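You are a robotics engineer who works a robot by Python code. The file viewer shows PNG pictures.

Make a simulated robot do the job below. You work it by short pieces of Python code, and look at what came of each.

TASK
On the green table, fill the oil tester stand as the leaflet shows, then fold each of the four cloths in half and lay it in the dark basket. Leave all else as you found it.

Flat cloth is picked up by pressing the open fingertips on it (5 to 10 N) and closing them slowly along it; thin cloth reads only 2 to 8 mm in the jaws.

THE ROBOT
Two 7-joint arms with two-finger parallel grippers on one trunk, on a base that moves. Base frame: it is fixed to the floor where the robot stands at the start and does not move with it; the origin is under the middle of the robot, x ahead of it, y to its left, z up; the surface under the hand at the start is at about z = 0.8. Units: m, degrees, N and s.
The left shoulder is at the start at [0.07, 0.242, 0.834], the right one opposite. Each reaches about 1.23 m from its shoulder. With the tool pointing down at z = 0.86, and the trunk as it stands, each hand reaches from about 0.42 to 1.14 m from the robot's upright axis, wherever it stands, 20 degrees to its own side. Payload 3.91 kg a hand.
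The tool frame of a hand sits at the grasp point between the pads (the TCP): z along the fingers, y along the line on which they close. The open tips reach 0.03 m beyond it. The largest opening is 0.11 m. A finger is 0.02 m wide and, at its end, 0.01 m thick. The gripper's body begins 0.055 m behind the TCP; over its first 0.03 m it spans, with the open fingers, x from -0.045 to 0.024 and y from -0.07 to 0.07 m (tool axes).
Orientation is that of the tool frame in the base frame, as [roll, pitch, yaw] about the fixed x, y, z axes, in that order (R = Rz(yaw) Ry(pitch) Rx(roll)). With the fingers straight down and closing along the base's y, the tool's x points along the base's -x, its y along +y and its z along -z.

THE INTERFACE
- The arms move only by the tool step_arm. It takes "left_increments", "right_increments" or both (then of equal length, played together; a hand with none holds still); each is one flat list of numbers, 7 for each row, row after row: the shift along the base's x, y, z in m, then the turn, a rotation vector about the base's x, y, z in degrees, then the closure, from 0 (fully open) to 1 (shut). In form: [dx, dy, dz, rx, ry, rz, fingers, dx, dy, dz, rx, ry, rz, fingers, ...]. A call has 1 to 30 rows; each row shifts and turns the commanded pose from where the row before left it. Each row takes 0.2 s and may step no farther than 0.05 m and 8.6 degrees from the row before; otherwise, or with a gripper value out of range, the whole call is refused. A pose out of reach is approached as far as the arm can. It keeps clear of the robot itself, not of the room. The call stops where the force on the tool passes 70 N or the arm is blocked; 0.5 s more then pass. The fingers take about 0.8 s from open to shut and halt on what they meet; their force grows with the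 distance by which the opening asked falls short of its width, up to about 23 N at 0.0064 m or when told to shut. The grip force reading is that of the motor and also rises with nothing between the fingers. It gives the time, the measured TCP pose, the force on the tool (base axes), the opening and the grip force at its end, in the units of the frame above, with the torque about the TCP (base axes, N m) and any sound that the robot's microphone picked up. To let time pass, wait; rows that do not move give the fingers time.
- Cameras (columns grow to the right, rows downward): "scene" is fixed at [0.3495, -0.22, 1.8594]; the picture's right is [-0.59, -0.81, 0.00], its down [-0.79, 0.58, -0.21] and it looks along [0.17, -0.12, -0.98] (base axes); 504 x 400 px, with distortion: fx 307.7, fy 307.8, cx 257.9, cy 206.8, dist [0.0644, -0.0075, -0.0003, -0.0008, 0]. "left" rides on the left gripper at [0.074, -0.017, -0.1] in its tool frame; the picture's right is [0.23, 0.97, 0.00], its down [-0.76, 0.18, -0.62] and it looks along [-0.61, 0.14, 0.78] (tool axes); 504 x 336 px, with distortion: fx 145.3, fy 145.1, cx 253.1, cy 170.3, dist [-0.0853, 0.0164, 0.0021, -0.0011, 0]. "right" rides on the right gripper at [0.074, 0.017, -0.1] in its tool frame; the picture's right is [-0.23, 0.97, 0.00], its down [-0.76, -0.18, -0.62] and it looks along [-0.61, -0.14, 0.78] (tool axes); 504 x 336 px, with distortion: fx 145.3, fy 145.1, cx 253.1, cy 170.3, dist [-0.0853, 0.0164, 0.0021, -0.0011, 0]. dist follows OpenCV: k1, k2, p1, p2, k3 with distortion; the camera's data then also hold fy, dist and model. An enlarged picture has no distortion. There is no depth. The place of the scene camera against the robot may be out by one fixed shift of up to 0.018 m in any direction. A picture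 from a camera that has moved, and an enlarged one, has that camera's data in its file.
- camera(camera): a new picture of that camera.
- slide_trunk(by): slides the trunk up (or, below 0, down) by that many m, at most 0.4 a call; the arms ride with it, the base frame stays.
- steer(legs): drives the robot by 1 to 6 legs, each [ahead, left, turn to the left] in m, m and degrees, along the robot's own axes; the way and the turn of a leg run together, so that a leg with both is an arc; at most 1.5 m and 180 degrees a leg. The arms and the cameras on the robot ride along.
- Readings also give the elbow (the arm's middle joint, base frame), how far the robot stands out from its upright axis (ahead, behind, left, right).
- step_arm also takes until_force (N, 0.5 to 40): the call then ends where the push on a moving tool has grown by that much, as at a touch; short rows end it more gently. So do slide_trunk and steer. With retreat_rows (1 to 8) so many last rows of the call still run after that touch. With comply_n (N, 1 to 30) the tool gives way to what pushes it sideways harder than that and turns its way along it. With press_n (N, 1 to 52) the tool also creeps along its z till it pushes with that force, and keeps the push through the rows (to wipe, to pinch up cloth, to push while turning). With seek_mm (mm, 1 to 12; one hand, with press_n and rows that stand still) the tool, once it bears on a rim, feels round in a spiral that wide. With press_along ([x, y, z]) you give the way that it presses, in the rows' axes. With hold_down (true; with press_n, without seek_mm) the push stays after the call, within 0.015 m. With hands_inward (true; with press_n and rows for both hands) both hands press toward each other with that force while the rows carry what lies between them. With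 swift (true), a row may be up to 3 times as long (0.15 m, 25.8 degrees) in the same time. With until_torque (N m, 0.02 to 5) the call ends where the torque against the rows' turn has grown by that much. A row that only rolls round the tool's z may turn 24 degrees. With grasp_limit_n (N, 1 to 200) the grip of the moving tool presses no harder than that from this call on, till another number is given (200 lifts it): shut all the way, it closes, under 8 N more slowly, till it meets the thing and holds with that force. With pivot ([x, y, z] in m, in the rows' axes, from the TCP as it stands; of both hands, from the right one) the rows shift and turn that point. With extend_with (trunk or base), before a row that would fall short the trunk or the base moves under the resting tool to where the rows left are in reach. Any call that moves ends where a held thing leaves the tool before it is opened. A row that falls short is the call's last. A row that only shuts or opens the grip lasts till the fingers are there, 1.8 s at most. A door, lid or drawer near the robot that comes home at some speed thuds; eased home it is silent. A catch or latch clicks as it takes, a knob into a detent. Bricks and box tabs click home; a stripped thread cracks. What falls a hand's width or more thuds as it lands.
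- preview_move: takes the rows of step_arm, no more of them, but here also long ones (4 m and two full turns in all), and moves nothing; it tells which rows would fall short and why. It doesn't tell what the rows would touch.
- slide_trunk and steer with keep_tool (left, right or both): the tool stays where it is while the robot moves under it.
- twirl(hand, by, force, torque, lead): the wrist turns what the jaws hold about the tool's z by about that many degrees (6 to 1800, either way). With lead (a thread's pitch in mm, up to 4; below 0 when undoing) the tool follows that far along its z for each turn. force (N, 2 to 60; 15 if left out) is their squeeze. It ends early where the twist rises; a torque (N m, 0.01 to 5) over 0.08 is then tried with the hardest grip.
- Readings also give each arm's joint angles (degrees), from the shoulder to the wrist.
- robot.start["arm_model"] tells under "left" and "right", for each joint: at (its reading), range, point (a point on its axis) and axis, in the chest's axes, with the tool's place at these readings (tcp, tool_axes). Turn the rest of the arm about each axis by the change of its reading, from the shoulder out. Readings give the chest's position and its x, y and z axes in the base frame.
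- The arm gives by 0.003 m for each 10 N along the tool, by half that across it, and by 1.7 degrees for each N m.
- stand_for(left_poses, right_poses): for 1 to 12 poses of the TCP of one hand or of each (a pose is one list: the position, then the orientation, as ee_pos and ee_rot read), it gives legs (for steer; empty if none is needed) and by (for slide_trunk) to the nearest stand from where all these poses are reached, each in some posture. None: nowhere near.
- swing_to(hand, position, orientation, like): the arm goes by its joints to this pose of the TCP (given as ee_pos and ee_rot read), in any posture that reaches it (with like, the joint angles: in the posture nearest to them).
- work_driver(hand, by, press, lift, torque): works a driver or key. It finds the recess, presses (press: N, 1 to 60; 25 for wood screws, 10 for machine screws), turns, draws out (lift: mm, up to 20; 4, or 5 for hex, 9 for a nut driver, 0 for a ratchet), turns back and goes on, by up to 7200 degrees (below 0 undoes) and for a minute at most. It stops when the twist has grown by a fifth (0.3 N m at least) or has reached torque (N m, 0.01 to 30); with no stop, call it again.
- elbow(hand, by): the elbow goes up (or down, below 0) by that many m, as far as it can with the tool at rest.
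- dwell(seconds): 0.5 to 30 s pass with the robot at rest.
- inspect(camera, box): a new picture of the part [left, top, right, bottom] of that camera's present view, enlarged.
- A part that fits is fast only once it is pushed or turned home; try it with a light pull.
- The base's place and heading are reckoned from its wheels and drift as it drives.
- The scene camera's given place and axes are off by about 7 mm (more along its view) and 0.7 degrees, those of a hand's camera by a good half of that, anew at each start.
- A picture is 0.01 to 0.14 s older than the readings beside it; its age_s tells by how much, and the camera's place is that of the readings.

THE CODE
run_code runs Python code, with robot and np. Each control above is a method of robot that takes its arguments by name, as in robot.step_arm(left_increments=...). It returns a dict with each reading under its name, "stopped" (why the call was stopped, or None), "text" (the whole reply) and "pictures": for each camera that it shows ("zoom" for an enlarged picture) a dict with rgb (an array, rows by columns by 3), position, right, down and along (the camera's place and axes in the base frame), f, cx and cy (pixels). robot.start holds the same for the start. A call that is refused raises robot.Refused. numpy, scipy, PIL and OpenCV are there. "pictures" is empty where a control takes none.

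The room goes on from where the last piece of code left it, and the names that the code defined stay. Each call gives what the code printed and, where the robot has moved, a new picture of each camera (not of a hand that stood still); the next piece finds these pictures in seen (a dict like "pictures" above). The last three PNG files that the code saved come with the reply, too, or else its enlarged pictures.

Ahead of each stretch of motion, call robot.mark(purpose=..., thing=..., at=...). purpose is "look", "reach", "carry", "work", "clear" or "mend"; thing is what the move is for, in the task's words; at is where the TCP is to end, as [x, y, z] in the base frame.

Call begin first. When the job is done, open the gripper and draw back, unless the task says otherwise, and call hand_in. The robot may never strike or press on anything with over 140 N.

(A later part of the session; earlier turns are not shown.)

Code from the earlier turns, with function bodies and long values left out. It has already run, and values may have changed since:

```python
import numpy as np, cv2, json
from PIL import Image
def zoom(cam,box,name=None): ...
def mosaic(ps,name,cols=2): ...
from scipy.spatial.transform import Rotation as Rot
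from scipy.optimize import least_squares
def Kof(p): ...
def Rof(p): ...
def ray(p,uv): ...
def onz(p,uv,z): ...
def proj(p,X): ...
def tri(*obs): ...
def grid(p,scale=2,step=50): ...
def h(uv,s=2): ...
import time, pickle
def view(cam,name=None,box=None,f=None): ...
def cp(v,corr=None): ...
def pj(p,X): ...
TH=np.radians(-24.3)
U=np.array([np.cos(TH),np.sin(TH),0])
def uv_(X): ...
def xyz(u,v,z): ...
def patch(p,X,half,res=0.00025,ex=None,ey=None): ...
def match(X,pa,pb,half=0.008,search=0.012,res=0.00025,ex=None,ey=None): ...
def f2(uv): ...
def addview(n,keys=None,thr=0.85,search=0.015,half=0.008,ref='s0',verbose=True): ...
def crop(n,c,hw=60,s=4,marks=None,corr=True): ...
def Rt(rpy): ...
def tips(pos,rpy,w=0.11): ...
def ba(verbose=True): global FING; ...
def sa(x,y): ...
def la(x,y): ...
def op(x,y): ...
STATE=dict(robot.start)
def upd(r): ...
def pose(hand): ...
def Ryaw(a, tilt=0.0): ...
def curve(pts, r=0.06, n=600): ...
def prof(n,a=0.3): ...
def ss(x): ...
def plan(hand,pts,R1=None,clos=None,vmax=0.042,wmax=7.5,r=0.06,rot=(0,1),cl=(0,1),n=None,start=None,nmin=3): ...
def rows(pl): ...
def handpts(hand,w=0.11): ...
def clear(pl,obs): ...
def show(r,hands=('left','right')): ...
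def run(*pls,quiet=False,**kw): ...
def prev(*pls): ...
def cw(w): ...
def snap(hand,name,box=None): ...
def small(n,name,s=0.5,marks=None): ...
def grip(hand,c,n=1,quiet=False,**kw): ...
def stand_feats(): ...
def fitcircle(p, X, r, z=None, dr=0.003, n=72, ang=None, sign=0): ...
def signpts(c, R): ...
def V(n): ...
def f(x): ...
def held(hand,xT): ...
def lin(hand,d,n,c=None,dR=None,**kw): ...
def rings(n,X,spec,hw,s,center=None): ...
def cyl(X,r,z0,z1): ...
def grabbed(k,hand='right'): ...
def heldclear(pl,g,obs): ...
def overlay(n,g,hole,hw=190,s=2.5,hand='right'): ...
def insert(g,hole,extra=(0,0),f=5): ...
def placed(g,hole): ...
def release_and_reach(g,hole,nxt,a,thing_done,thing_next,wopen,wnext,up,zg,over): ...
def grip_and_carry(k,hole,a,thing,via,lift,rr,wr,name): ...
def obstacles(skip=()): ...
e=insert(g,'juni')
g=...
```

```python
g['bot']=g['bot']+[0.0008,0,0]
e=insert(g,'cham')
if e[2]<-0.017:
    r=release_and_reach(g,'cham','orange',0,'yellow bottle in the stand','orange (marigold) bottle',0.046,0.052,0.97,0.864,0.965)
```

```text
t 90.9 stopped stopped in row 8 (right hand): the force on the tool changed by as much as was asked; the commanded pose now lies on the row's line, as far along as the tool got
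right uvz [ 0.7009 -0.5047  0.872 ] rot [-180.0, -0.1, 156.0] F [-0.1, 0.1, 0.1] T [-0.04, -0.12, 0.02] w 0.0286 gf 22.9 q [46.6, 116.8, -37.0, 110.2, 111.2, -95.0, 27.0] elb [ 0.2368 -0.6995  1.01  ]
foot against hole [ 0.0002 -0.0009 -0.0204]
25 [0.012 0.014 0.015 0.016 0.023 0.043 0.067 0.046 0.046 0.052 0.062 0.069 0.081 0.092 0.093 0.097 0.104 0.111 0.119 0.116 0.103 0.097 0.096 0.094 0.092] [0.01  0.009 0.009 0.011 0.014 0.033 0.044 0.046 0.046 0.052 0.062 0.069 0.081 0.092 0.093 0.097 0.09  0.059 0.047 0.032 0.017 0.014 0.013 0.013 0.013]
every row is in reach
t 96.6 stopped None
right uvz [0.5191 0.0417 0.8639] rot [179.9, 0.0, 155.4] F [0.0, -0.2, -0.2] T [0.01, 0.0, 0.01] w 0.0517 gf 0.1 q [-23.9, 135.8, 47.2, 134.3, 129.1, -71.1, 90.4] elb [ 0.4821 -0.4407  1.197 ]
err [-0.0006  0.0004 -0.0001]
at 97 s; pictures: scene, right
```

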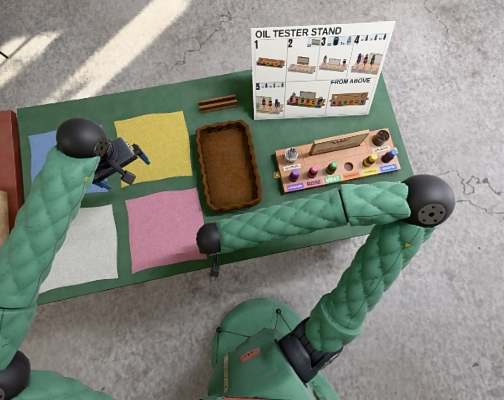

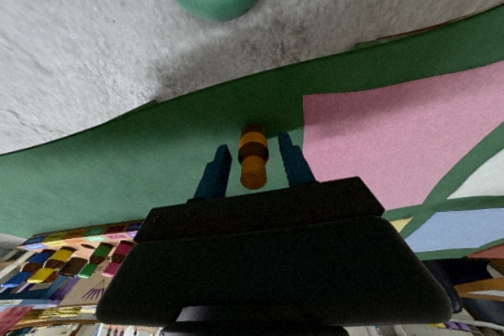

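```python
g,r=grip_and_carry('orange','mari',0,'orange bottle into the MARIGOLD hole',[xyz(0.605,-0.438,0.94)],0.935,[0.04,0.09,0.03],(0.026,0.032),'r12')
```

```text
t 97.4 stopped None
right uvz [0.5191 0.0426 0.8637] rot [179.9, -0.2, 155.4] F [-0.2, -0.2, -0.1] T [0.02, -0.01, 0.0] w 0.0284 gf 23.0 q [-24.0, 135.9, 47.3, 134.2, 129.3, -71.1, 90.4] elb [ 0.4826 -0.4393  1.197 ]
{'k': 'orange', 'top': array([-0.0006,  0.    , -0.0243]), 'bot': array([-0.0006,  0.    ,  0.0617]), 'h': 0.086, 'r': 0.015}
24 [0.092 0.094 0.097 0.097 0.102 0.107 0.103 0.098 0.093 0.088 0.089 0.103 0.111 0.106 0.098 0.093 0.084 0.075 0.065 0.051 0.046 0.042 0.037 0.035] [0.092 0.092 0.092 0.092 0.091 0.09  0.085 0.079 0.073 0.067 0.071 0.088 0.102 0.098 0.089 0.085 0.074 0.068 0.06  0.045 0.037 0.036 0.036 0.036]
every row is in reach
t 104.1 stopped None
right uvz [ 0.6989 -0.4378  0.9029] rot [180.0, 0.2, 156.0] F [-0.1, 0.0, -0.5] T [0.0, 0.0, 0.0] w 0.0284 gf 23.6 q [40.2, 114.8, -25.7, 112.9, 113.7, -97.2, 34.7] elb [ 0.2672 -0.6913  1.018 ]
err [-0.0002 -0.      0.0109]
at 104 s; pictures: scene, right, a.png
```

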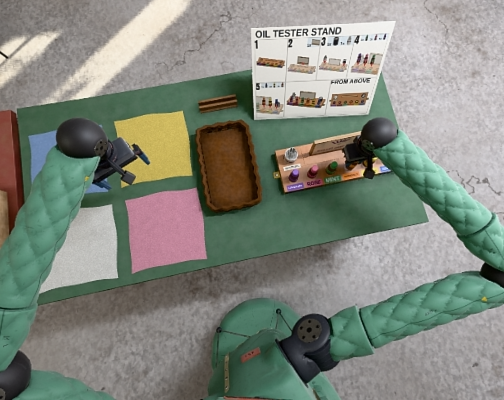

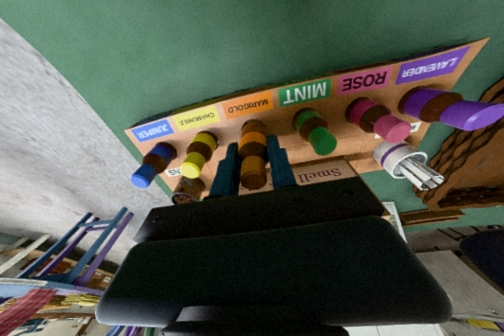

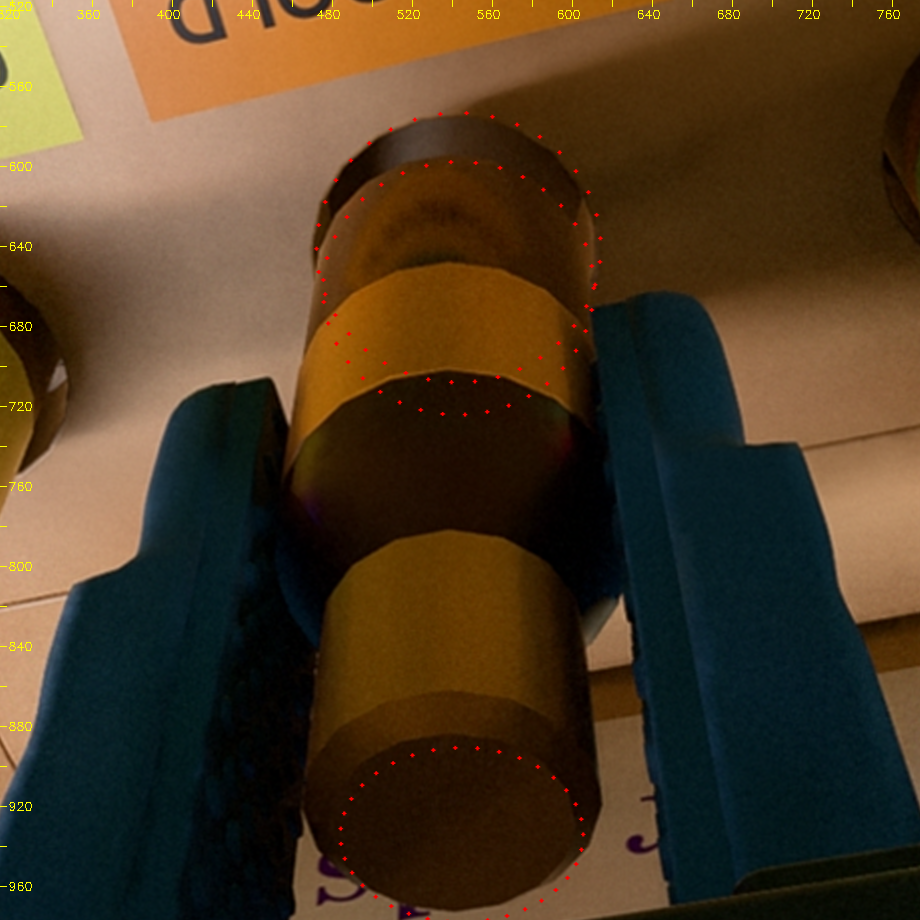

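```python
g['bot']=g['bot']+[0.0007,0,0]
e=insert(g,'mari',(0,0.0003))
view('scene','s6',box=[0,60,300,320])
def ortho(n,u0,u1,v0,v1,z,res=0.0006,gridstep=0.05):
    im=patch(V(n),xyz((u0+u1)/2,(v0+v1)/2,z),((v1-v0)/2,(u1-u0)/2),res).copy()
    for u in np.arange(np.ceil(u0/gridstep)*gridstep,u1,gridstep):
        y=int(round((u1-u)/res));cv2.line(im,(0,y),(10,y),(255,255,0),1);cv2.putText(im,'%.2f'%u,(12,y+4),0,0.4,(255,255,0),1)
    for v in np.arange(np.ceil(v0/gridstep)*gridstep,v1,gridstep):
        x=int(round((v1-v)/res));cv2.line(im,(x,0),(x,10),(255,255,0),1);cv2.putText(im,'%.2f'%v,(x-14,22),0,0.4,(255,255,0),1)
    return im
Image.fromarray(ortho('s6',0.44,1.17,-0.16,0.72,0.802)).save('a.png')
Image.fromarray(ortho('s6',0.60,0.96,-0.16,0.10,0.85,0.0004,0.02)).save('b.png')
```

```text
t 106.4 stopped stopped in row 8 (right hand): the force on the tool changed by as much as was asked; the commanded pose now lies on the row's line, as far along as the tool got
right uvz [ 0.7003 -0.4385  0.8714] rot [180.0, 0.1, 156.0] F [0.0, -0.3, 0.2] T [0.06, -0.03, 0.01] w 0.0284 gf 22.6 q [41.0, 114.8, -29.7, 114.3, 112.3, -94.2, 34.6] elb [ 0.2648 -0.6935  1.014 ]
foot against hole [ 0.0004 -0.0007 -0.0206]
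at 106 s; pictures: scene, right, a.png, b.png
```

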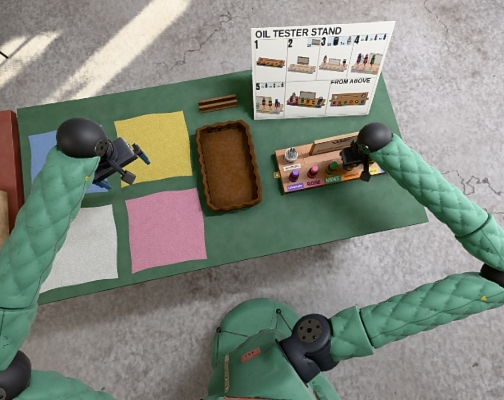

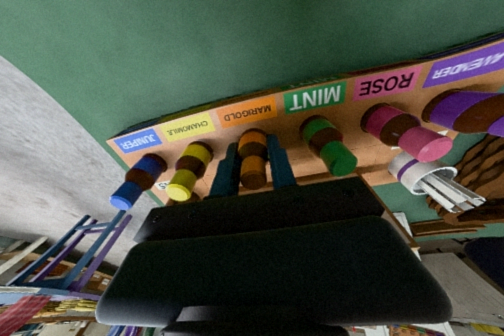

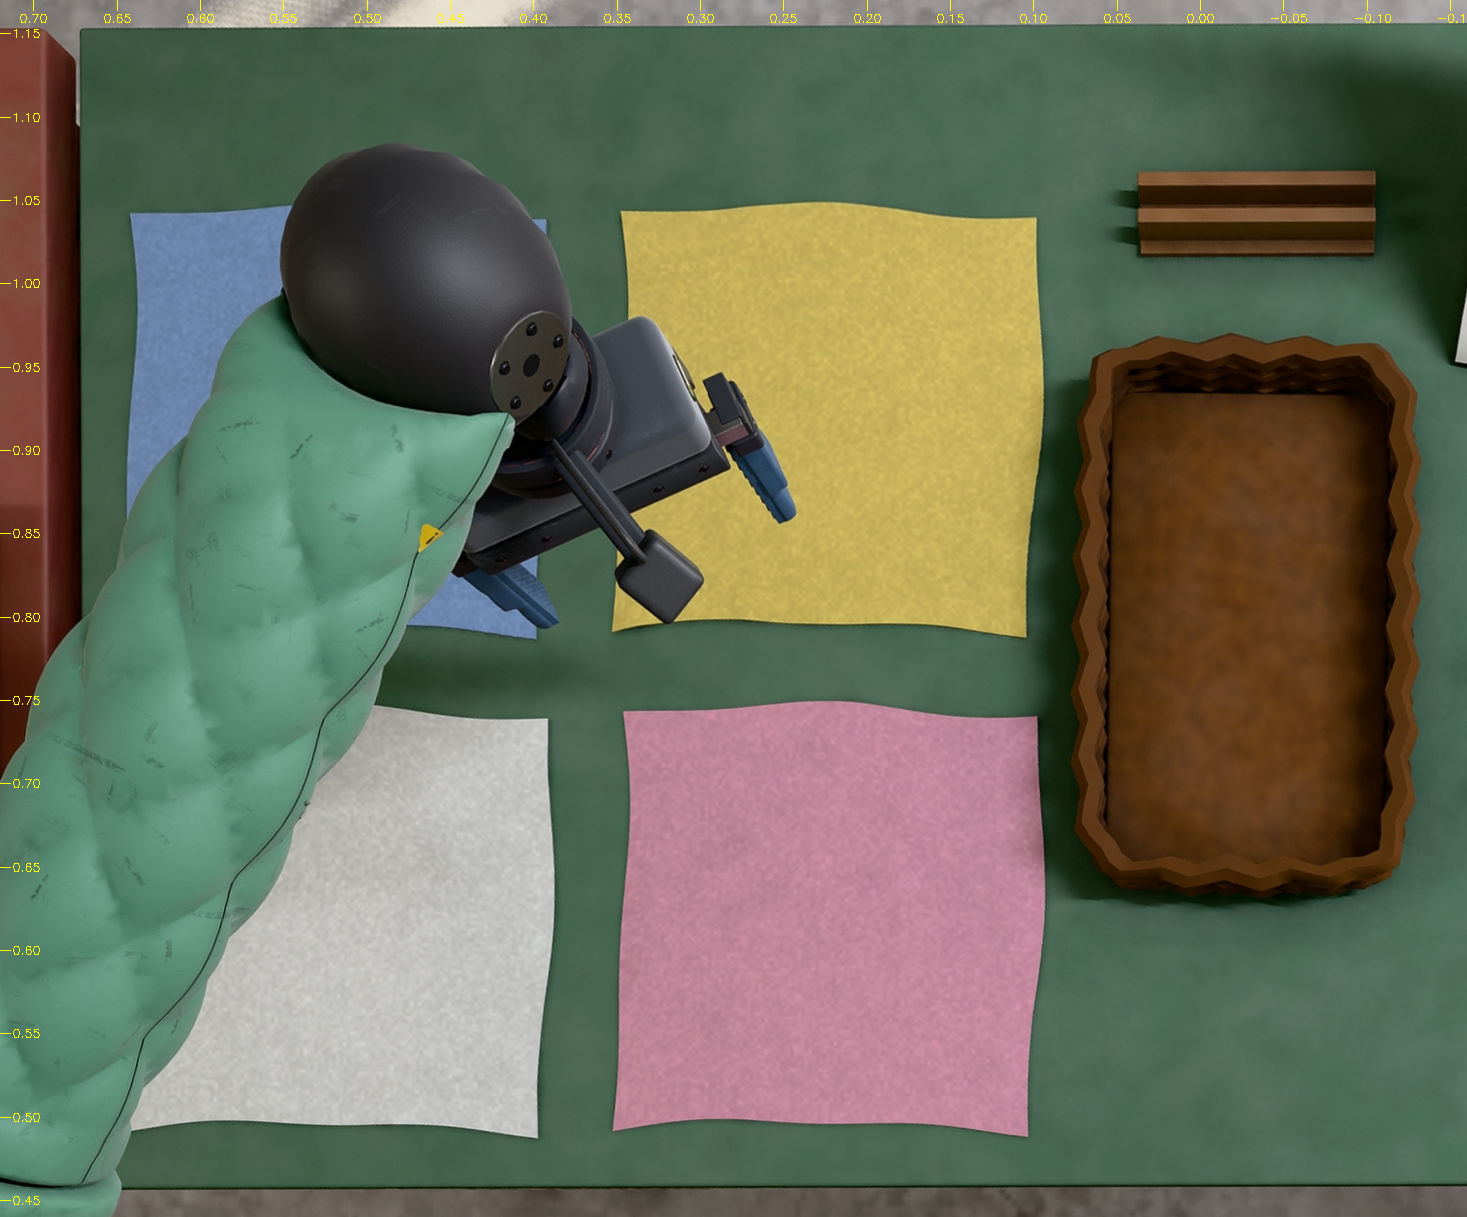

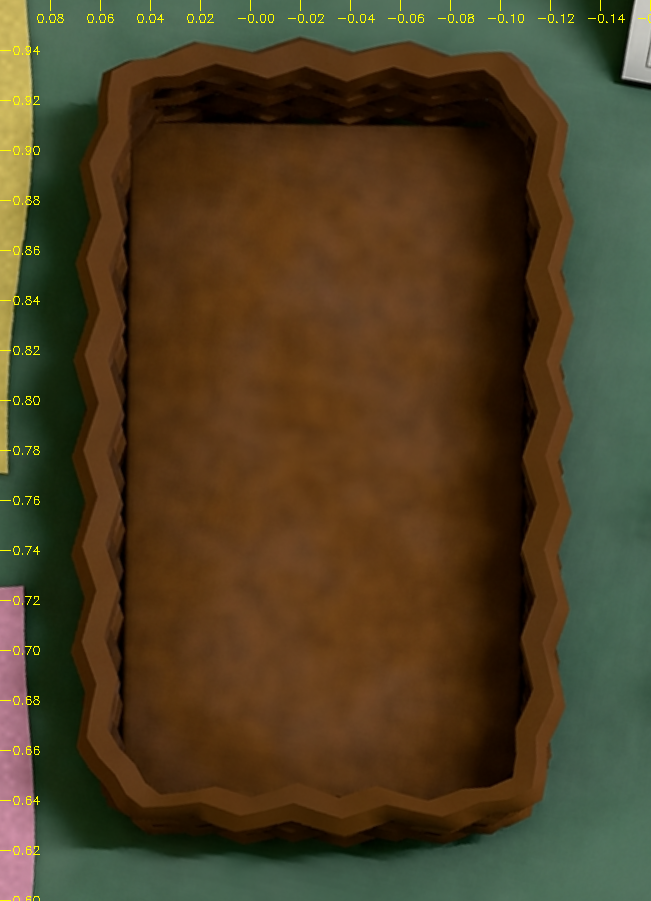

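```python
def clothmask(im,col):
    hsv=cv2.cvtColor(cv2.GaussianBlur(im,(0,0),1),cv2.COLOR_RGB2HSV).astype(int);Hh,Ss,Vv=hsv[...,0],hsv[...,1],hsv[...,2]
    m={'pink':((Hh>155)|(Hh<3))&(Ss>40)&(Ss<160)&(Vv>70),'yellow':(Hh>19)&(Hh<34)&(Ss>90)&(Vv>90),'white':(Ss<35)&(Vv>125),'blue':(Hh>100)&(Hh<118)&(Ss>50)&(Ss<150)&(Vv>110)}[col]
    m=cv2.morphologyEx(m.astype(np.uint8),cv2.MORPH_OPEN,np.ones((5,5),np.uint8))
    n,lab,stt,_=cv2.connectedComponentsWithStats(m)
    return (lab==1+stt[1:,4].argmax()) if n>1 else m>0
res=0.0003;c=xyz(0.615,0.222,0.802);im=patch(V('s6'),c,0.15,res);m=clothmask(im,'pink')
vs=0.222+0.15-np.arange(m.shape[1])*res;us=0.615+0.15-np.arange(m.shape[0])*res
top=np.array([us[np.argmax(m[:,j])] if m[:,j].any() else np.nan for j in range(m.shape[1])]);bot=np.array([us[len(us)-1-np.argmax(m[::-1,j])] if m[:,j].any() else np.nan for j in range(m.shape[1])])
le=np.array([vs[np.argmax(m[i])] if m[i].any() else np.nan for i in range(m.shape[0])]);ri=np.array([vs[len(vs)-1-np.argmax(m[i,::-1])] if m[i].any() else np.nan for i in range(m.shape[0])])
for j in range(100,920,60): print('v %.3f far %.4f near %.4f | u %.3f left %.4f right %.4f mid %.4f'%(vs[j],top[j],bot[j],us[j],le[j],ri[j],(le[j]+ri[j])/2))
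a=patch(V('l0'),xyz(0.745,0.222,0.802),(0.135,0.012),0.0002);a=cv2.resize(a,None,fx=1,fy=5)
Image.fromarray(a).save('a.png')
# basket floor
X,e=tri((V('r1'),f2((964,436))),(V('l0'),f2((455,367))));print('floor corner',uv_(X),e)
small('l0','b.png',0.5,marks=[xyz(0.927,v,z) for v in np.linspace(-0.10,0.04,8) for z in(0.804,0.81)])
for z in(0.802,0.805,0.808,0.811): print(z,uv_(onz(V('s0'),f2((650,343)),z)),uv_(onz(V('l0'),f2((360,314)),z)))
```

```text
v 0.342 far 0.7431 near 0.4935 | u 0.735 left 0.3450 right 0.0975 mid 0.2213
v 0.324 far 0.7434 near 0.4962 | u 0.717 left 0.3432 right 0.0972 mid 0.2202
v 0.306 far 0.7434 near 0.4983 | u 0.699 left 0.3420 right 0.0966 mid 0.2193
v 0.288 far 0.7443 near 0.4989 | u 0.681 left 0.3417 right 0.0954 mid 0.2186
v 0.270 far 0.7458 near 0.4983 | u 0.663 left 0.3426 right 0.0942 mid 0.2184
v 0.252 far 0.7479 near 0.4971 | u 0.645 left 0.3444 right 0.0933 mid 0.2188
v 0.234 far 0.7491 near 0.4962 | u 0.627 left 0.3459 right 0.0936 mid 0.2198
v 0.216 far 0.7491 near 0.4959 | u 0.609 left 0.3474 right 0.0945 mid 0.2210
v 0.198 far 0.7476 near 0.4962 | u 0.591 left 0.3483 right 0.0966 mid 0.2225
v 0.180 far 0.7446 near 0.4965 | u 0.573 left 0.3486 right 0.0993 mid 0.2240
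v 0.162 far 0.7419 near 0.4956 | u 0.555 left 0.3486 right 0.1014 mid 0.2250
v 0.144 far 0.7398 near 0.4938 | u 0.537 left 0.3489 right 0.1032 mid 0.2261
v 0.126 far 0.7392 near 0.4911 | u 0.519 left 0.3498 right 0.1038 mid 0.2268
v 0.108 far 0.7395 near 0.4887 | u 0.501 left 0.3513 right 0.1038 mid 0.2276
floor corner [0.9214 0.0389 0.8284] [0.0004, 0.0004]
0.802 [ 0.9435 -0.0398  0.802 ] [ 0.9414 -0.0437  0.802 ]
0.805 [ 0.942  -0.0398  0.805 ] [ 0.9394 -0.0418  0.805 ]
0.808 [ 0.9405 -0.0398  0.808 ] [ 0.9373 -0.04    0.808 ]
0.811 [ 0.939  -0.0399  0.811 ] [ 0.9352 -0.0381  0.811 ]
at 106 s; pictures: a.png, b.png
```

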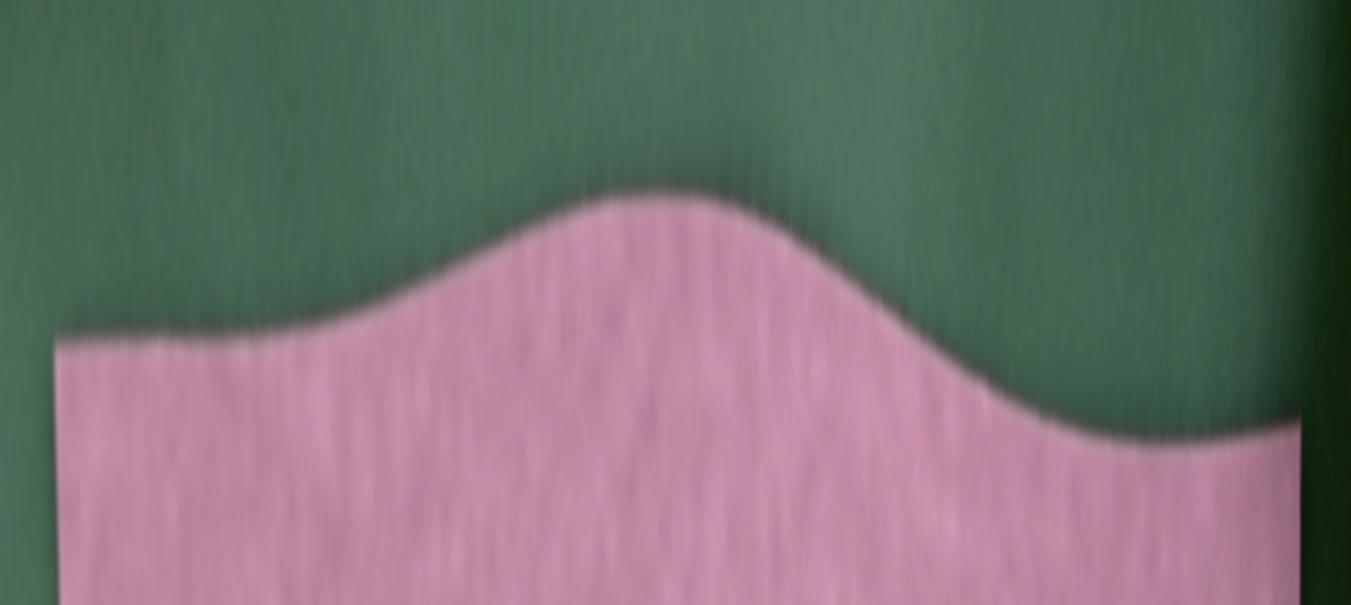

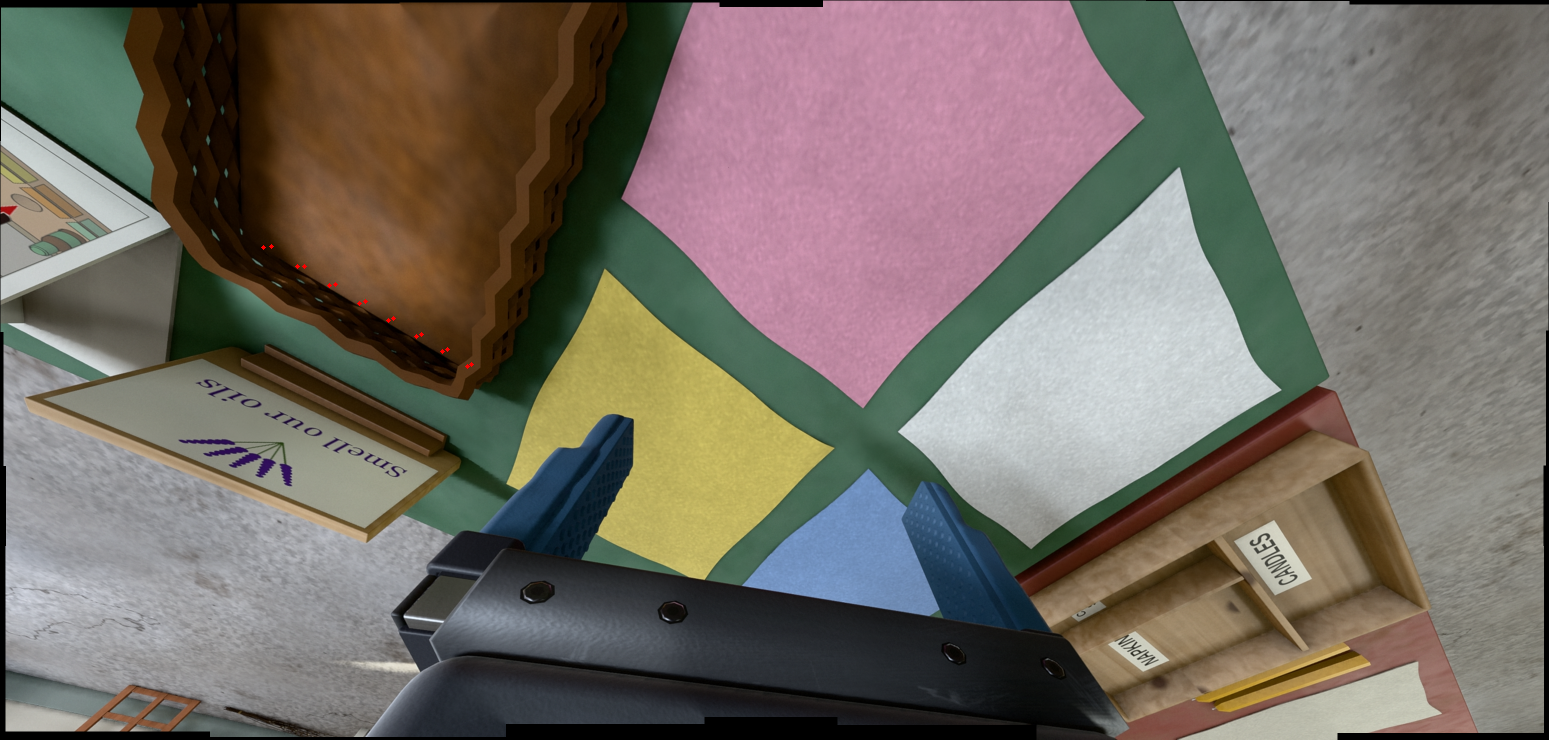

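```python
AM=robot.start['arm_model']
def fk(hand,q,chest=None):
    m=AM[hand];cpos,cax=chest or (np.array(STATE['chest position']),np.array(STATE['chest axes']).T)
    R=np.eye(3);t=np.zeros(3);pts=[];axs=[]
    for i in range(7):
        p=R@np.array(m['point'][i])+t;a=R@np.array(m['axis'][i]);a/=np.linalg.norm(a)
        pts.append(p);axs.append(a)
        Ri=Rot.from_rotvec(a*np.radians(q[i]-m['at'][i])).as_matrix();R=Ri@R;t=Ri@(t-p)+p
    tcp=R@np.array(m['tcp'])+t;TR=R@np.array(m['tool_axes']).T
    return cpos+cax@tcp,cax@TR,cpos+np.array(pts)@cax.T,np.array(axs)@cax.T
for h_ in('left','right'):
    p,R,P,A_=fk(h_,STATE[h_+'_joint angles']);print(h_,p-pose(h_)[0],Rot.from_matrix(R@pose(h_)[1].T).as_rotvec(degrees=True),P[3]-STATE[h_+'_elbow'])
def ikpath(hand,q,poss,Rs,chest=None,sub=6):
    q=np.array(q,float);out=[];rg=np.array(AM[hand]['range'])
    for X,RR in zip(poss,Rs):
        for it in range(sub):
            p,R,P,A_=fk(hand,q,chest);J=np.vstack([np.cross(A_,p-P).T,A_.T])
            e=np.r_[X-p,Rot.from_matrix(RR@R.T).as_rotvec()]
            dq=np.degrees(J.T@np.linalg.solve(J@J.T+1e-5*np.eye(6),e))
            over=(q+dq<rg[:,0]+1)|(q+dq>rg[:,1]-1)
            if over.any():
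                J2=J*(~over);dq=np.degrees(J2.T@np.linalg.solve(J2@J2.T+1e-4*np.eye(6),e))
            q=np.clip(q+dq*(0.5 if it<2 else 1),rg[:,0]+1,rg[:,1]-1)
        p,R,P,A_=fk(hand,q,chest);out.append((q.copy(),P,np.linalg.norm(X-p)))
    return out
# test on past moves
for q0,a,b,yaw,seen_ in [([-24.0,135.9,47.3,134.2,129.3,-71.1,90.4],(0.5191,0.0426,0.8637),[(0.5191,0.0426,0.935),(0.605,-0.438,0.94),(0.699,-0.438,0.935),(0.699,-0.438,0.903)],0,[40.2,114.8,-25.7,112.9,113.7,-97.2,34.7]),
  ([-50.6,142.0,47.3,64.6,123.4,-89.0,-51.0],(1.0375,-0.033,0.9145),[(1.0375,-0.033,1.0),(0.84,-0.06,1.0),(0.772,-0.405,0.99),(0.772,-0.405,0.955)],90,[11.4,99.3,16.1,102.5,105.9,-114.1,-49.7]),
  ([46.6,116.8,-37.0,110.2,111.2,-95.0,27.0],(0.70,-0.505,0.872),[(0.70,-0.505,0.97),(0.519,0.042,0.965),(0.519,0.042,0.864)],0,[-23.9,135.8,47.2,134.3,129.1,-71.1,90.4])]:
    pl=plan('right',[xyz(*x) for x in b],start=(xyz(*a),Ryaw(yaw)));o=ikpath('right',q0,pl['pos'],pl['R']);print(o[-1][0].round(0),seen_,uv_(o[-1][1][3]))
```

```text
left [-0.0082  0.0046  0.0069] [-0.1116 -0.4781  0.0499] [-0.0012 -0.0009  0.0011]
right [-0.0066  0.0034  0.0068] [-0.1828 -0.3908  0.0066] [-0.0006 -0.0006 -0.0003]
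[  53.  105.  -31.  112.  108. -107.   39.] [40.2, 114.8, -25.7, 112.9, 113.7, -97.2, 34.7] [ 0.307  -0.7058  0.9344]
[   7.   99.   20.  102.  105. -114.  -50.] [11.4, 99.3, 16.1, 102.5, 105.9, -114.1, -49.7] [ 0.403  -0.6688  0.9332]
[-14. 146.  33. 134. 138. -61.  79.] [-23.9, 135.8, 47.2, 134.3, 129.1, -71.1, 90.4] [ 0.4098 -0.395   1.2725]
at 106 s; pictures: none, as the robot has not moved
```

```python
def segd(a,b,c,d):
    s=np.linspace(0,1,25);A_=a+s[:,None]*(b-a);B_=c+s[:,None]*(d-c);return np.linalg.norm(A_[:,None]-B_[None],axis=2).min()
def Rlean(t): return Rot.from_rotvec(U*np.radians(t)).as_matrix()@Ryaw(0)
print('lean +25: tool z in uvz',uv_(Rlean(25)[:,2]))
def simulate(dz,seq,base=(0,0,0),q0=None):
    Rb=Rot.from_euler('z',base[2],degrees=True).as_matrix()
    chest=(xyz(base[0],base[1],0)+Rb@(np.array(STATE['chest position'])+[0.007,-0.004,dz-0.007]),Rb@np.array(STATE['chest axes']).T)
    q=q0 or {h_:STATE[h_+'_joint angles'] for h_ in('left','right')};q=dict(q)
    cur={h_:fk(h_,q[h_],chest)[:2] for h_ in q}
    for name,L,Rr,lean in seq:
        o={}
        for h_,pts in(('left',L),('right',Rr)):
            pl=plan(h_,[xyz(*x) for x in pts],Rlean(lean),start=cur[h_],n=20);o[h_]=ikpath(h_,q[h_],pl['pos'],pl['R'],chest);q[h_]=o[h_][-1][0];cur[h_]=(pl['pos'][-1],pl['R'][-1])
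        d=min(segd(a[1][3],a[1][5],b[1][3],b[1][5]) for a,b in zip(o['left'],o['right']))
        print(name,'arm gap %.3f'%d,*['| %s %s elb %s err %.3f'%(h_[0],q[h_].round(0).astype(int).tolist(),uv_(o[h_][-1][1][3]).round(2),max(x[2] for x in o[h_])) for h_ in('left','right')])
    return q
def cyc(nm,uc,vc):
    return [(nm,[(uc-.108,vc,0.97),(uc-.108,vc,0.832)],[(uc+.108,vc,0.97),(uc+.108,vc,0.832)],0),
     (' carry',[(uc-.108,vc,1.0),(0.677,0.02,1.0)],[(uc+.108,vc,1.0),(0.893,0.02,1.0)],0),
     (' lay',[(0.677,-0.075,0.85)],[(0.893,-0.075,0.85)],25),(' up',[(0.677,-0.1,0.95)],[(0.893,-0.1,0.95)],15)]
for dz in(0,0.12):
    print('dz',dz);q=simulate(dz,cyc('pink',0.62,0.222)+cyc('yellow',0.92,0.222)+cyc('white',0.62,0.518)+cyc('blue',0.92,0.518))
```

```text
lean +25: tool z in uvz [ 0.      0.4226 -0.9063]
dz 0
pink arm gap 0.215 | l [125, 30, -105, 121, -61, 79, -120] elb [0.24 0.63 1.1 ] err 0.000 | r [-65, 145, 78, 101, 110, -89, 88] elb [ 0.67 -0.28  1.02] err 0.000
 carry arm gap 0.185 | l [129, 2, -97, 84, -50, 90, -126] elb [0.36 0.41 1.17] err 0.000 | r [-58, 134, 80, 82, 111, -106, 61] elb [ 0.63 -0.38  1.04] err 0.008
 lay arm gap 0.169 | l [130, -16, -108, 82, -58, 94, -119] elb [0.41 0.25 1.15] err 0.000 | r [-65, 114, 78, 96, 116, -80, 55] elb [ 0.58 -0.53  0.93] err 0.000
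 up arm gap 0.169 | l [132, -13, -101, 76, -53, 96, -122] elb [0.39 0.26 1.17] err 0.000 | r [-58, 118, 79, 90, 114, -95, 56] elb [ 0.58 -0.51  0.98] err 0.000
yellow arm gap 0.167 | l [116, 9, -108, 77, -62, 84, -143] elb [0.4  0.5  1.05] err 0.000 | r [-65, 145, 68, 73, 111, -88, 59] elb [ 0.67 -0.28  1.01] err 0.107
 carry arm gap 0.176 | l [130, 2, -98, 84, -50, 90, -126] elb [0.36 0.41 1.17] err 0.000 | r [-62, 134, 87, 82, 107, -110, 62] elb [ 0.65 -0.38  1.01] err 0.153
 lay arm gap 0.169 | l [131, -16, -108, 82, -57, 94, -119] elb [0.41 0.25 1.15] err 0.000 | r [-65, 114, 78, 96, 116, -80, 55] elb [ 0.58 -0.53  0.93] err 0.000
 up arm gap 0.169 | l [132, -14, -101, 76, -52, 95, -122] elb [0.39 0.26 1.17] err 0.000 | r [-57, 118, 79, 90, 114, -95, 56] elb [ 0.58 -0.51  0.98] err 0.000
white arm gap 0.170 | l [126, 54, -112, 113, -68, 89, -149] elb [0.07 0.75 1.02] err 0.000 | r [-65, 145, 79, 102, 110, -86, 90] elb [ 0.67 -0.27  1.02] err 0.280
 carry arm gap 0.292 | l [131, 2, -100, 84, -48, 88, -127] elb [0.35 0.4  1.18] err 0.000 | r [-65, 139, 146, 108, -143, -114, 171] elb [ 0.65 -0.35  1.03] err 0.884
 lay arm gap 0.292 | l [132, -16, -109, 82, -55, 92, -120] elb [0.4  0.24 1.16] err 0.000 | r [-65, 78, 146, 143, -143, -93, 120] elb [ 0.3  -0.72  0.81] err 0.852
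 up arm gap 0.307 | l [134, -14, -103, 76, -51, 94, -123] elb [0.38 0.25 1.18] err 0.000 | r [-65, 120, 146, 139, -143, -93, 165] elb [ 0.59 -0.51  0.98] err 0.837
blue arm gap 0.270 | l [115, 24, -114, 68, -64, 87, -165] elb [0.32 0.61 1.03] err 0.000 | r [-65, 135, 146, 143, -143, -93, 170] elb [ 0.64 -0.39  1.02] err 1.186
 carry arm gap 0.365 | l [132, 2, -101, 84, -47, 88, -128] elb [0.35 0.4  1.19] err 0.000 | r [-65, 135, 146, 143, -143, -93, 171] elb [ 0.64 -0.39  1.02] err 1.186
 lay arm gap 0.295 | l [133, -17, -110, 82, -54, 91, -121] elb [0.4  0.23 1.17] err 0.000 | r [-65, 77, 146, 143, -143, -93, 119] elb [ 0.29 -0.72  0.81] err 0.836
 up arm gap 0.286 | l [135, -14, -104, 76, -49, 93, -124] elb [0.38 0.25 1.18] err 0.000 | r [-65, 124, 146, 140, -143, -93, 170] elb [ 0.6  -0.48  0.99] err 0.836
dz 0.12
pink arm gap 0.215 | l [119, 28, -112, 125, -72, 71, -116] elb [0.27 0.63 1.18] err 0.000 | r [-65, 146, 66, 104, 108, -76, 88] elb [ 0.68 -0.27  1.13] err 0.003
 carry arm gap 0.184 | l [124, 3, -101, 91, -56, 82, -122] elb [0.39 0.43 1.24] err 0.000 | r [-58, 132, 69, 90, 111, -94, 62] elb [ 0.63 -0.4   1.14] err 0.003
 lay arm gap 0.168 | l [123, -18, -112, 85, -63, 87, -114] elb [0.44 0.24 1.21] err 0.000 | r [-65, 113, 66, 100, 114, -68, 52] elb [ 0.58 -0.54  1.04] err 0.000
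 up arm gap 0.167 | l [126, -14, -104, 83, -58, 88, -116] elb [0.43 0.27 1.24] err 0.000 | r [-57, 115, 67, 97, 113, -83, 54] elb [ 0.57 -0.53  1.08] err 0.000
yellow arm gap 0.167 | l [110, 10, -111, 80, -67, 77, -140] elb [0.41 0.51 1.12] err 0.000 | r [-65, 146, 57, 77, 115, -77, 58] elb [ 0.68 -0.27  1.13] err 0.108
 carry arm gap 0.175 | l [124, 3, -102, 91, -56, 81, -122] elb [0.39 0.43 1.25] err 0.000 | r [-60, 131, 72, 90, 109, -96, 63] elb [ 0.64 -0.41  1.13] err 0.108
 lay arm gap 0.168 | l [124, -18, -113, 85, -62, 87, -114] elb [0.44 0.24 1.22] err 0.000 | r [-65, 113, 66, 100, 114, -68, 52] elb [ 0.58 -0.54  1.04] err 0.000
 up arm gap 0.167 | l [126, -14, -105, 83, -57, 88, -117] elb [0.42 0.27 1.25] err 0.000 | r [-57, 115, 67, 97, 113, -83, 54] elb [ 0.57 -0.53  1.08] err 0.000
white arm gap 0.167 | l [121, 54, -120, 117, -76, 79, -147] elb [0.08 0.75 1.11] err 0.000 | r [-65, 144, 71, 106, 108, -78, 90] elb [ 0.67 -0.28  1.13] err 0.298
 carry arm gap 0.187 | l [126, 2, -104, 91, -54, 80, -123] elb [0.38 0.42 1.26] err 0.000 | r [-63, 131, 77, 90, 107, -98, 64] elb [ 0.64 -0.41  1.11] err 0.298
 lay arm gap 0.168 | l [126, -19, -114, 85, -60, 85, -115] elb [0.44 0.23 1.23] err 0.000 | r [-65, 113, 66, 100, 114, -68, 52] elb [ 0.58 -0.54  1.04] err 0.000
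 up arm gap 0.167 | l [128, -15, -106, 83, -55, 86, -118] elb [0.42 0.26 1.26] err 0.000 | r [-57, 115, 67, 97, 113, -83, 54] elb [ 0.57 -0.53  1.08] err 0.000
blue arm gap 0.167 | l [110, 25, -117, 72, -66, 79, -164] elb [0.33 0.62 1.1 ] err 0.000 | r [-64, 145, 64, 87, 111, -77, 70] elb [ 0.67 -0.28  1.13] err 0.366
 carry arm gap 0.186 | l [127, 2, -105, 91, -52, 78, -124] elb [0.38 0.41 1.27] err 0.000 | r [-61, 131, 74, 90, 108, -96, 63] elb [ 0.64 -0.41  1.12] err 0.366
 lay arm gap 0.168 | l [127, -19, -115, 85, -58, 84, -116] elb [0.43 0.23 1.23] err 0.000 | r [-65, 113, 66, 100, 114, -68, 52] elb [ 0.58 -0.54  1.04] err 0.000
 up arm gap 0.167 | l [129, -15, -108, 83, -54, 85, -119] elb [0.41 0.26 1.26] err 0.000 | r [-57, 115, 67, 97, 113, -83, 54] elb [ 0.57 -0.53  1.08] err 0.000
at 106 s; pictures: none, as the robot has not moved
```

```python
def P6(u,v,z,lean=0): return [float(x) for x in xyz(u,v,z)]+[float(x) for x in Rot.from_matrix(Rlean(lean)).as_euler('xyz',degrees=True)]
CC={'pink':(0.62,0.222),'yellow':(0.92,0.222),'white':(0.62,0.518),'blue':(0.92,0.518)}
LP=[P6(u-.108,v,z) for u,v in CC.values() for z in(0.83,1.0)]+[P6(0.677,0.02,1.0),P6(0.677,-0.075,0.85,25)]
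RP=[P6(u+.108,v,z) for u,v in CC.values() for z in(0.83,1.0)]+[P6(0.893,0.02,1.0),P6(0.893,-0.075,0.85,25)]
r=robot.stand_for(left_poses=LP,right_poses=RP);print(r['text'])
def ikm(hand,X,RR,chest,q0,margin=0):
    rg=np.array(AM[hand]['range'],float);lo=rg[:,0]+margin;hi=rg[:,1]-margin
    def f(q):
        p,R,P,A_=fk(hand,q,chest);return np.r_[p-X,0.2*Rot.from_matrix(R@RR.T).as_rotvec()]
    def J(q):
        p,R,P,A_=fk(hand,q,chest);return np.radians(1)*np.vstack([np.cross(A_,p-P).T,0.2*A_.T])
    s=least_squares(f,np.clip(q0,lo+.1,hi-.1),jac=J,bounds=(lo,hi),max_nfev=40,xtol=1e-5,ftol=1e-4)
    return s.x,np.linalg.norm(s.fun)
ch0=(np.array([0.009+0.007,-0.003,0.8337-0.007+0.12]),np.eye(3))
t=time.time()
for hand,q0 in(('right',[-20,130,40,100,120,-85,60]),('left',[128,10,-104,85,-55,90,-125])):
    print(hand,'rows x, cols y from +0.5 to -0.5 (robot frame), 5 deg margin')
    for x in np.arange(1.1,0.35,-0.1):
        s=''
        for y in np.arange(0.5,-0.51,-0.05):
            ok=all(ikm(hand,np.array([x,y,z]),Rot.from_euler('z',155,degrees=True).as_matrix()@np.diag([1.,-1,-1]),ch0,np.array(q0,float),5)[1]<0.002 for z in(0.83,1.0))
            s+='#' if ok else '.'
        print('%.1f'%x,s)
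print(time.time()-t)
```

```text
legs: [[0.15, 0.0, 0.0]]
by: 0.2
right rows x, cols y from +0.5 to -0.5 (robot frame), 5 deg margin
1.1 .....................
1.0 .....................
0.9 ...................#.
0.8 ..............#......
0.7 .............#...####
0.6 ............#.###....
0.5 .....................
0.4 .....................
left rows x, cols y from +0.5 to -0.5 (robot frame), 5 deg margin
1.1 .....................
1.0 ........#............
0.9 ......#..............
0.8 .....................
0.7 ..........######.....
0.6 #...#......######....
0.5 ..#.....##...#####.#.
0.4 ............######...
11.263288259506226
at 106 s; pictures: scene
```

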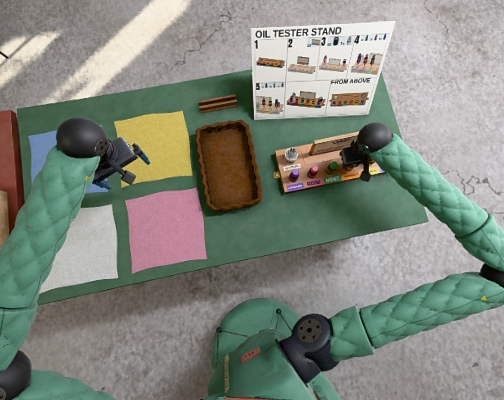

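```python
for h_ in AM:
    M=np.array(AM[h_]['tool_axes']).T;U_,_,V_=np.linalg.svd(M);AM[h_]['tool_axes']=(U_@V_).T.tolist()
def ikm(hand,X,RR,chest,q0,margin=0,its=60):
    rg=np.array(AM[hand]['range'],float);lo=rg[:,0]+margin;hi=rg[:,1]-margin;q=np.clip(np.array(q0,float),lo,hi)
    for it in range(its):
        p,R,P,A_=fk(hand,q,chest);J=np.vstack([np.cross(A_,p-P).T,0.3*A_.T]);e=np.r_[X-p,0.3*Rot.from_matrix(RR@R.T).as_rotvec()]
        if np.linalg.norm(e)<3e-4: break
        free=np.ones(7,bool)
        for k in range(4):
            Jf=J*free;dq=np.degrees(Jf.T@np.linalg.solve(Jf@Jf.T+2e-4*np.eye(6),e))
            bad=free&(((q<=lo+1e-6)&(dq<0))|((q>=hi-1e-6)&(dq>0)))
            if not bad.any(): break
            free&=~bad
        dq*=min(1,10/max(1e-9,np.abs(dq).max()));q=np.clip(q+dq,lo,hi)
    return q,np.linalg.norm(e)
for dz in(0.0,0.15):
  ch0=(np.array([0.009+0.007,-0.003,0.8337-0.007+dz]),np.eye(3))
  for hand,q0 in(('right',[-20,130,40,100,120,-85,60]),('left',[128,10,-104,85,-55,90,-125])):
    print(dz,hand,'rows x, cols y from +0.5 to -0.5 (robot frame), 3 deg margin')
    for x in np.arange(1.1,0.35,-0.1):
        s=''
        for y in np.arange(0.5,-0.51,-0.05):
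            ok=all(ikm(hand,np.array([x,y,z]),Rot.from_euler('z',150,degrees=True).as_matrix()@np.diag([1.,-1,-1]),ch0,np.array(q0,float),3)[1]<0.002 for z in(0.83,1.0))
            s+=('#' if ok else '.')+('|' if abs(y-0.05)<1e-6 else '')
        print('%.1f'%x,s)
```

```text
0.0 right rows x, cols y from +0.5 to -0.5 (robot frame), 3 deg margin
1.1 ..........|...........
1.0 ..........|...........
0.9 ..........|......#####
0.8 ..........|....#######
0.7 ..........|..#########
0.6 ..........|..#########
0.5 ..........|.##########
0.4 ..........|.#.......#.
0.0 left rows x, cols y from +0.5 to -0.5 (robot frame), 3 deg margin
1.1 ..........|...........
1.0 ..........|...........
0.9 ......####|######.....
0.8 ...#######|########...
0.7 ..########|#########..
0.6 .#########|##########.
0.5 .#########|##########.
0.4 .........#|##########.
0.15 right rows x, cols y from +0.5 to -0.5 (robot frame), 3 deg margin
1.1 ..........|...........
1.0 ..........|...........
0.9 ..........|......#####
0.8 ..........|....#######
0.7 ..........|...########
0.6 ..........|..#########
0.5 ..........|..#########
0.4 ..........|...........
0.15 left rows x, cols y from +0.5 to -0.5 (robot frame), 3 deg margin
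1.1 ..........|...........
1.0 ..........|###........
0.9 .....#####|#######....
0.8 ...#######|#########..
0.7 ..########|##########.
0.6 .#########|##########.
0.5 .#########|##########.
0.4 ..........|.########..
at 106 s; pictures: none, as the robot has not moved
```

```python
def chest_at(ub,vb,th,dz):
    Rb=Rot.from_euler('z',np.degrees(TH)+th,degrees=True).as_matrix()
    return (xyz(ub,vb,0)+Rb@np.array([0.016,-0.003,0.8267+dz]),Rb)
def targets(lean):
    T={}
    for h_,s in(('left',-1),('right',1)):
        T[h_]=[(xyz(u+s*.108,v,z),Rlean(0)) for u,v in CC.values() for z in(0.83,0.96)]+[(xyz(0.785+s*.108,0.05,0.95),Rlean(0)),(xyz(0.785+s*.108,-0.081,0.85),Rlean(lean))]
    return T
Q0={'right':[135,20,-110,95,118,-85,75],'left':[128,10,-104,85,-55,90,-125]}
def ok_at(b,margin,lean=25):
    ch=chest_at(*b)
    for h_,T in targets(lean).items():
        for X,RR in T[::-1]:
            q,e=ikm(h_,X,RR,ch,Q0[h_],margin,40)
            if e>0.002: return False
    return True
t=time.time();best=[]
for ub in(0.06,0.10,0.14):
    for vb in(0.0,0.06,0.12,0.18):
        s=[]
        for th in(0,8,16,24.3,32):
            m=0
            for mm in(3,7,11,15,19):
                if ok_at((ub,vb,th,0.15),mm): m=mm
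                else: break
            s.append(m)
        print(ub,vb,s)
print(time.time()-t)
```

```text
0.06 0.0 [0, 0, 0, 0, 0]
0.06 0.06 [0, 0, 0, 3, 0]
0.06 0.12 [0, 0, 3, 0, 0]
0.06 0.18 [0, 3, 0, 0, 0]
0.1 0.0 [0, 0, 0, 0, 3]
0.1 0.06 [0, 0, 0, 3, 0]
0.1 0.12 [0, 0, 3, 0, 0]
0.1 0.18 [0, 0, 0, 0, 0]
0.14 0.0 [0, 0, 0, 0, 3]
0.14 0.06 [0, 0, 0, 0, 0]
0.14 0.12 [0, 0, 0, 0, 0]
0.14 0.18 [0, 0, 0, 0, 0]
2.5827107429504395
at 106 s; pictures: none, as the robot has not moved
```

```python
names=[c+s for c in CC for s in('0','1')]+['rim','lay']
def report(b,lean=25):
    ch=chest_at(*b);print(b,lean)
    for h_,T in targets(lean).items():
        for nm,(X,RR) in zip(names,T):
            m=-1;qq=None
            for mm in(0,3,6,9,12,15,20):
                q,e=ikm(h_,X,RR,ch,Q0[h_],mm,60)
                if e>0.002: break
                m=mm;qq=q
            if m<15:
                qq=q if qq is None else qq
                print('  ',h_,nm,m,qq.round(0).astype(int).tolist(),'elb',uv_(fk(h_,qq,ch)[2][3]).round(2))
report((0.10,0.06,24.3,0.15));report((0.10,0.12,16,0.15));report((0.137,0.062,24.3,0.2))
```

```text
(0.1, 0.06, 24.3, 0.15) 25
   left pink0 6 [123, 23, -114, 137, -74, 62, -100] elb [0.4  0.66 1.24]
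   left pink1 9 [130, 27, -104, 133, -59, 72, -108] elb [0.34 0.67 1.29]
   left white0 9 [122, 59, -121, 133, -80, 77, -136] elb [0.14 0.83 1.12]
   left lay 3 [115, -20, -102, 93, -69, 94, -98] elb [0.57 0.3  1.18]
(0.1, 0.12, 16, 0.15) 25
   left pink0 3 [125, 22, -115, 139, -74, 60, -90] elb [0.47 0.66 1.26]
   left pink1 6 [132, 27, -105, 136, -58, 70, -99] elb [0.41 0.69 1.3 ]
   left white0 3 [126, 64, -124, 140, -81, 79, -126] elb [0.19 0.89 1.11]
   left white1 6 [133, 64, -114, 136, -66, 89, -129] elb [0.17 0.89 1.15]
   left lay 6 [109, -17, -100, 91, -72, 100, -92] elb [0.62 0.32 1.14]
(0.137, 0.062, 24.3, 0.2) 25
   left pink0 0 [121, 20, -118, 142, -82, 58, -92] elb [0.46 0.65 1.28]
   left pink1 3 [128, 26, -107, 140, -64, 67, -102] elb [0.38 0.67 1.33]
   left white0 6 [120, 61, -126, 137, -86, 74, -133] elb [0.15 0.84 1.15]
   left white1 9 [128, 62, -117, 135, -72, 85, -137] elb [0.13 0.83 1.19]
   left lay 3 [108, -20, -102, 98, -74, 95, -91] elb [0.63 0.31 1.18]
at 106 s; pictures: none, as the robot has not moved
```

```python
for b in [(0.06,0.06,24.3,0.15),(0.07,0.03,24.3,0.15),(0.08,0.06,20,0.15),(0.07,0.10,16,0.15),(0.09,0.03,24.3,0.15)]: report(b,20)
```

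```text
(0.06, 0.06, 24.3, 0.15) 20
   left pink0 12 [122, 21, -114, 132, -73, 63, -104] elb [0.37 0.65 1.24]
   left lay 6 [97, -17, -90, 89, -86, 108, -98] elb [0.57 0.34 1.04]
(0.07, 0.03, 24.3, 0.15) 20
   left pink0 9 [121, 26, -115, 134, -75, 64, -106] elb [0.35 0.65 1.23]
   left pink1 12 [128, 29, -105, 131, -61, 74, -112] elb [0.3  0.66 1.27]
   left lay 9 [102, -14, -94, 93, -81, 103, -98] elb [0.57 0.34 1.08]
   right blue1 -1 [103, -10, -116, 15, 121, -95, 47] elb [0.66 0.17 1.08]
(0.08, 0.06, 20, 0.15) 20
   left pink0 6 [123, 26, -115, 137, -75, 63, -100] elb [0.4  0.66 1.24]
   left pink1 9 [130, 30, -106, 133, -60, 73, -107] elb [0.34 0.67 1.28]
   left white0 9 [123, 63, -123, 133, -81, 79, -135] elb [0.14 0.84 1.11]
   left lay 9 [112, -14, -102, 94, -71, 92, -97] elb [0.58 0.32 1.17]
   right blue1 9 [102, -14, -110, 12, 115, -97, 46] elb [0.66 0.19 1.08]
(0.07, 0.1, 16, 0.15) 20
   left pink0 6 [124, 25, -116, 137, -74, 62, -95] elb [0.44 0.66 1.24]
   left pink1 9 [131, 29, -106, 133, -59, 72, -102] elb [0.38 0.68 1.29]
   left white0 6 [125, 64, -124, 136, -81, 79, -130] elb [0.17 0.87 1.11]
   left white1 12 [132, 64, -115, 132, -68, 89, -132] elb [0.15 0.87 1.14]
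   left lay 9 [111, -14, -102, 91, -71, 93, -96] elb [0.59 0.33 1.16]
   right blue0 12 [98, -10, -116, 26, 118, -86, 50] elb [0.68 0.16 1.04]
   right blue1 6 [102, -17, -113, 10, 118, -97, 42] elb [0.64 0.21 1.07]
(0.09, 0.03, 24.3, 0.15) 20
   left pink0 6 [122, 26, -115, 137, -75, 64, -104] elb [0.37 0.65 1.23]
   left pink1 9 [129, 30, -105, 133, -60, 73, -111] elb [0.31 0.66 1.28]
   left white0 12 [122, 60, -122, 130, -80, 78, -140] elb [0.11 0.81 1.12]
   left lay 9 [106, -14, -97, 96, -77, 98, -97] elb [0.58 0.34 1.12]
at 106 s; pictures: none, as the robot has not moved
```

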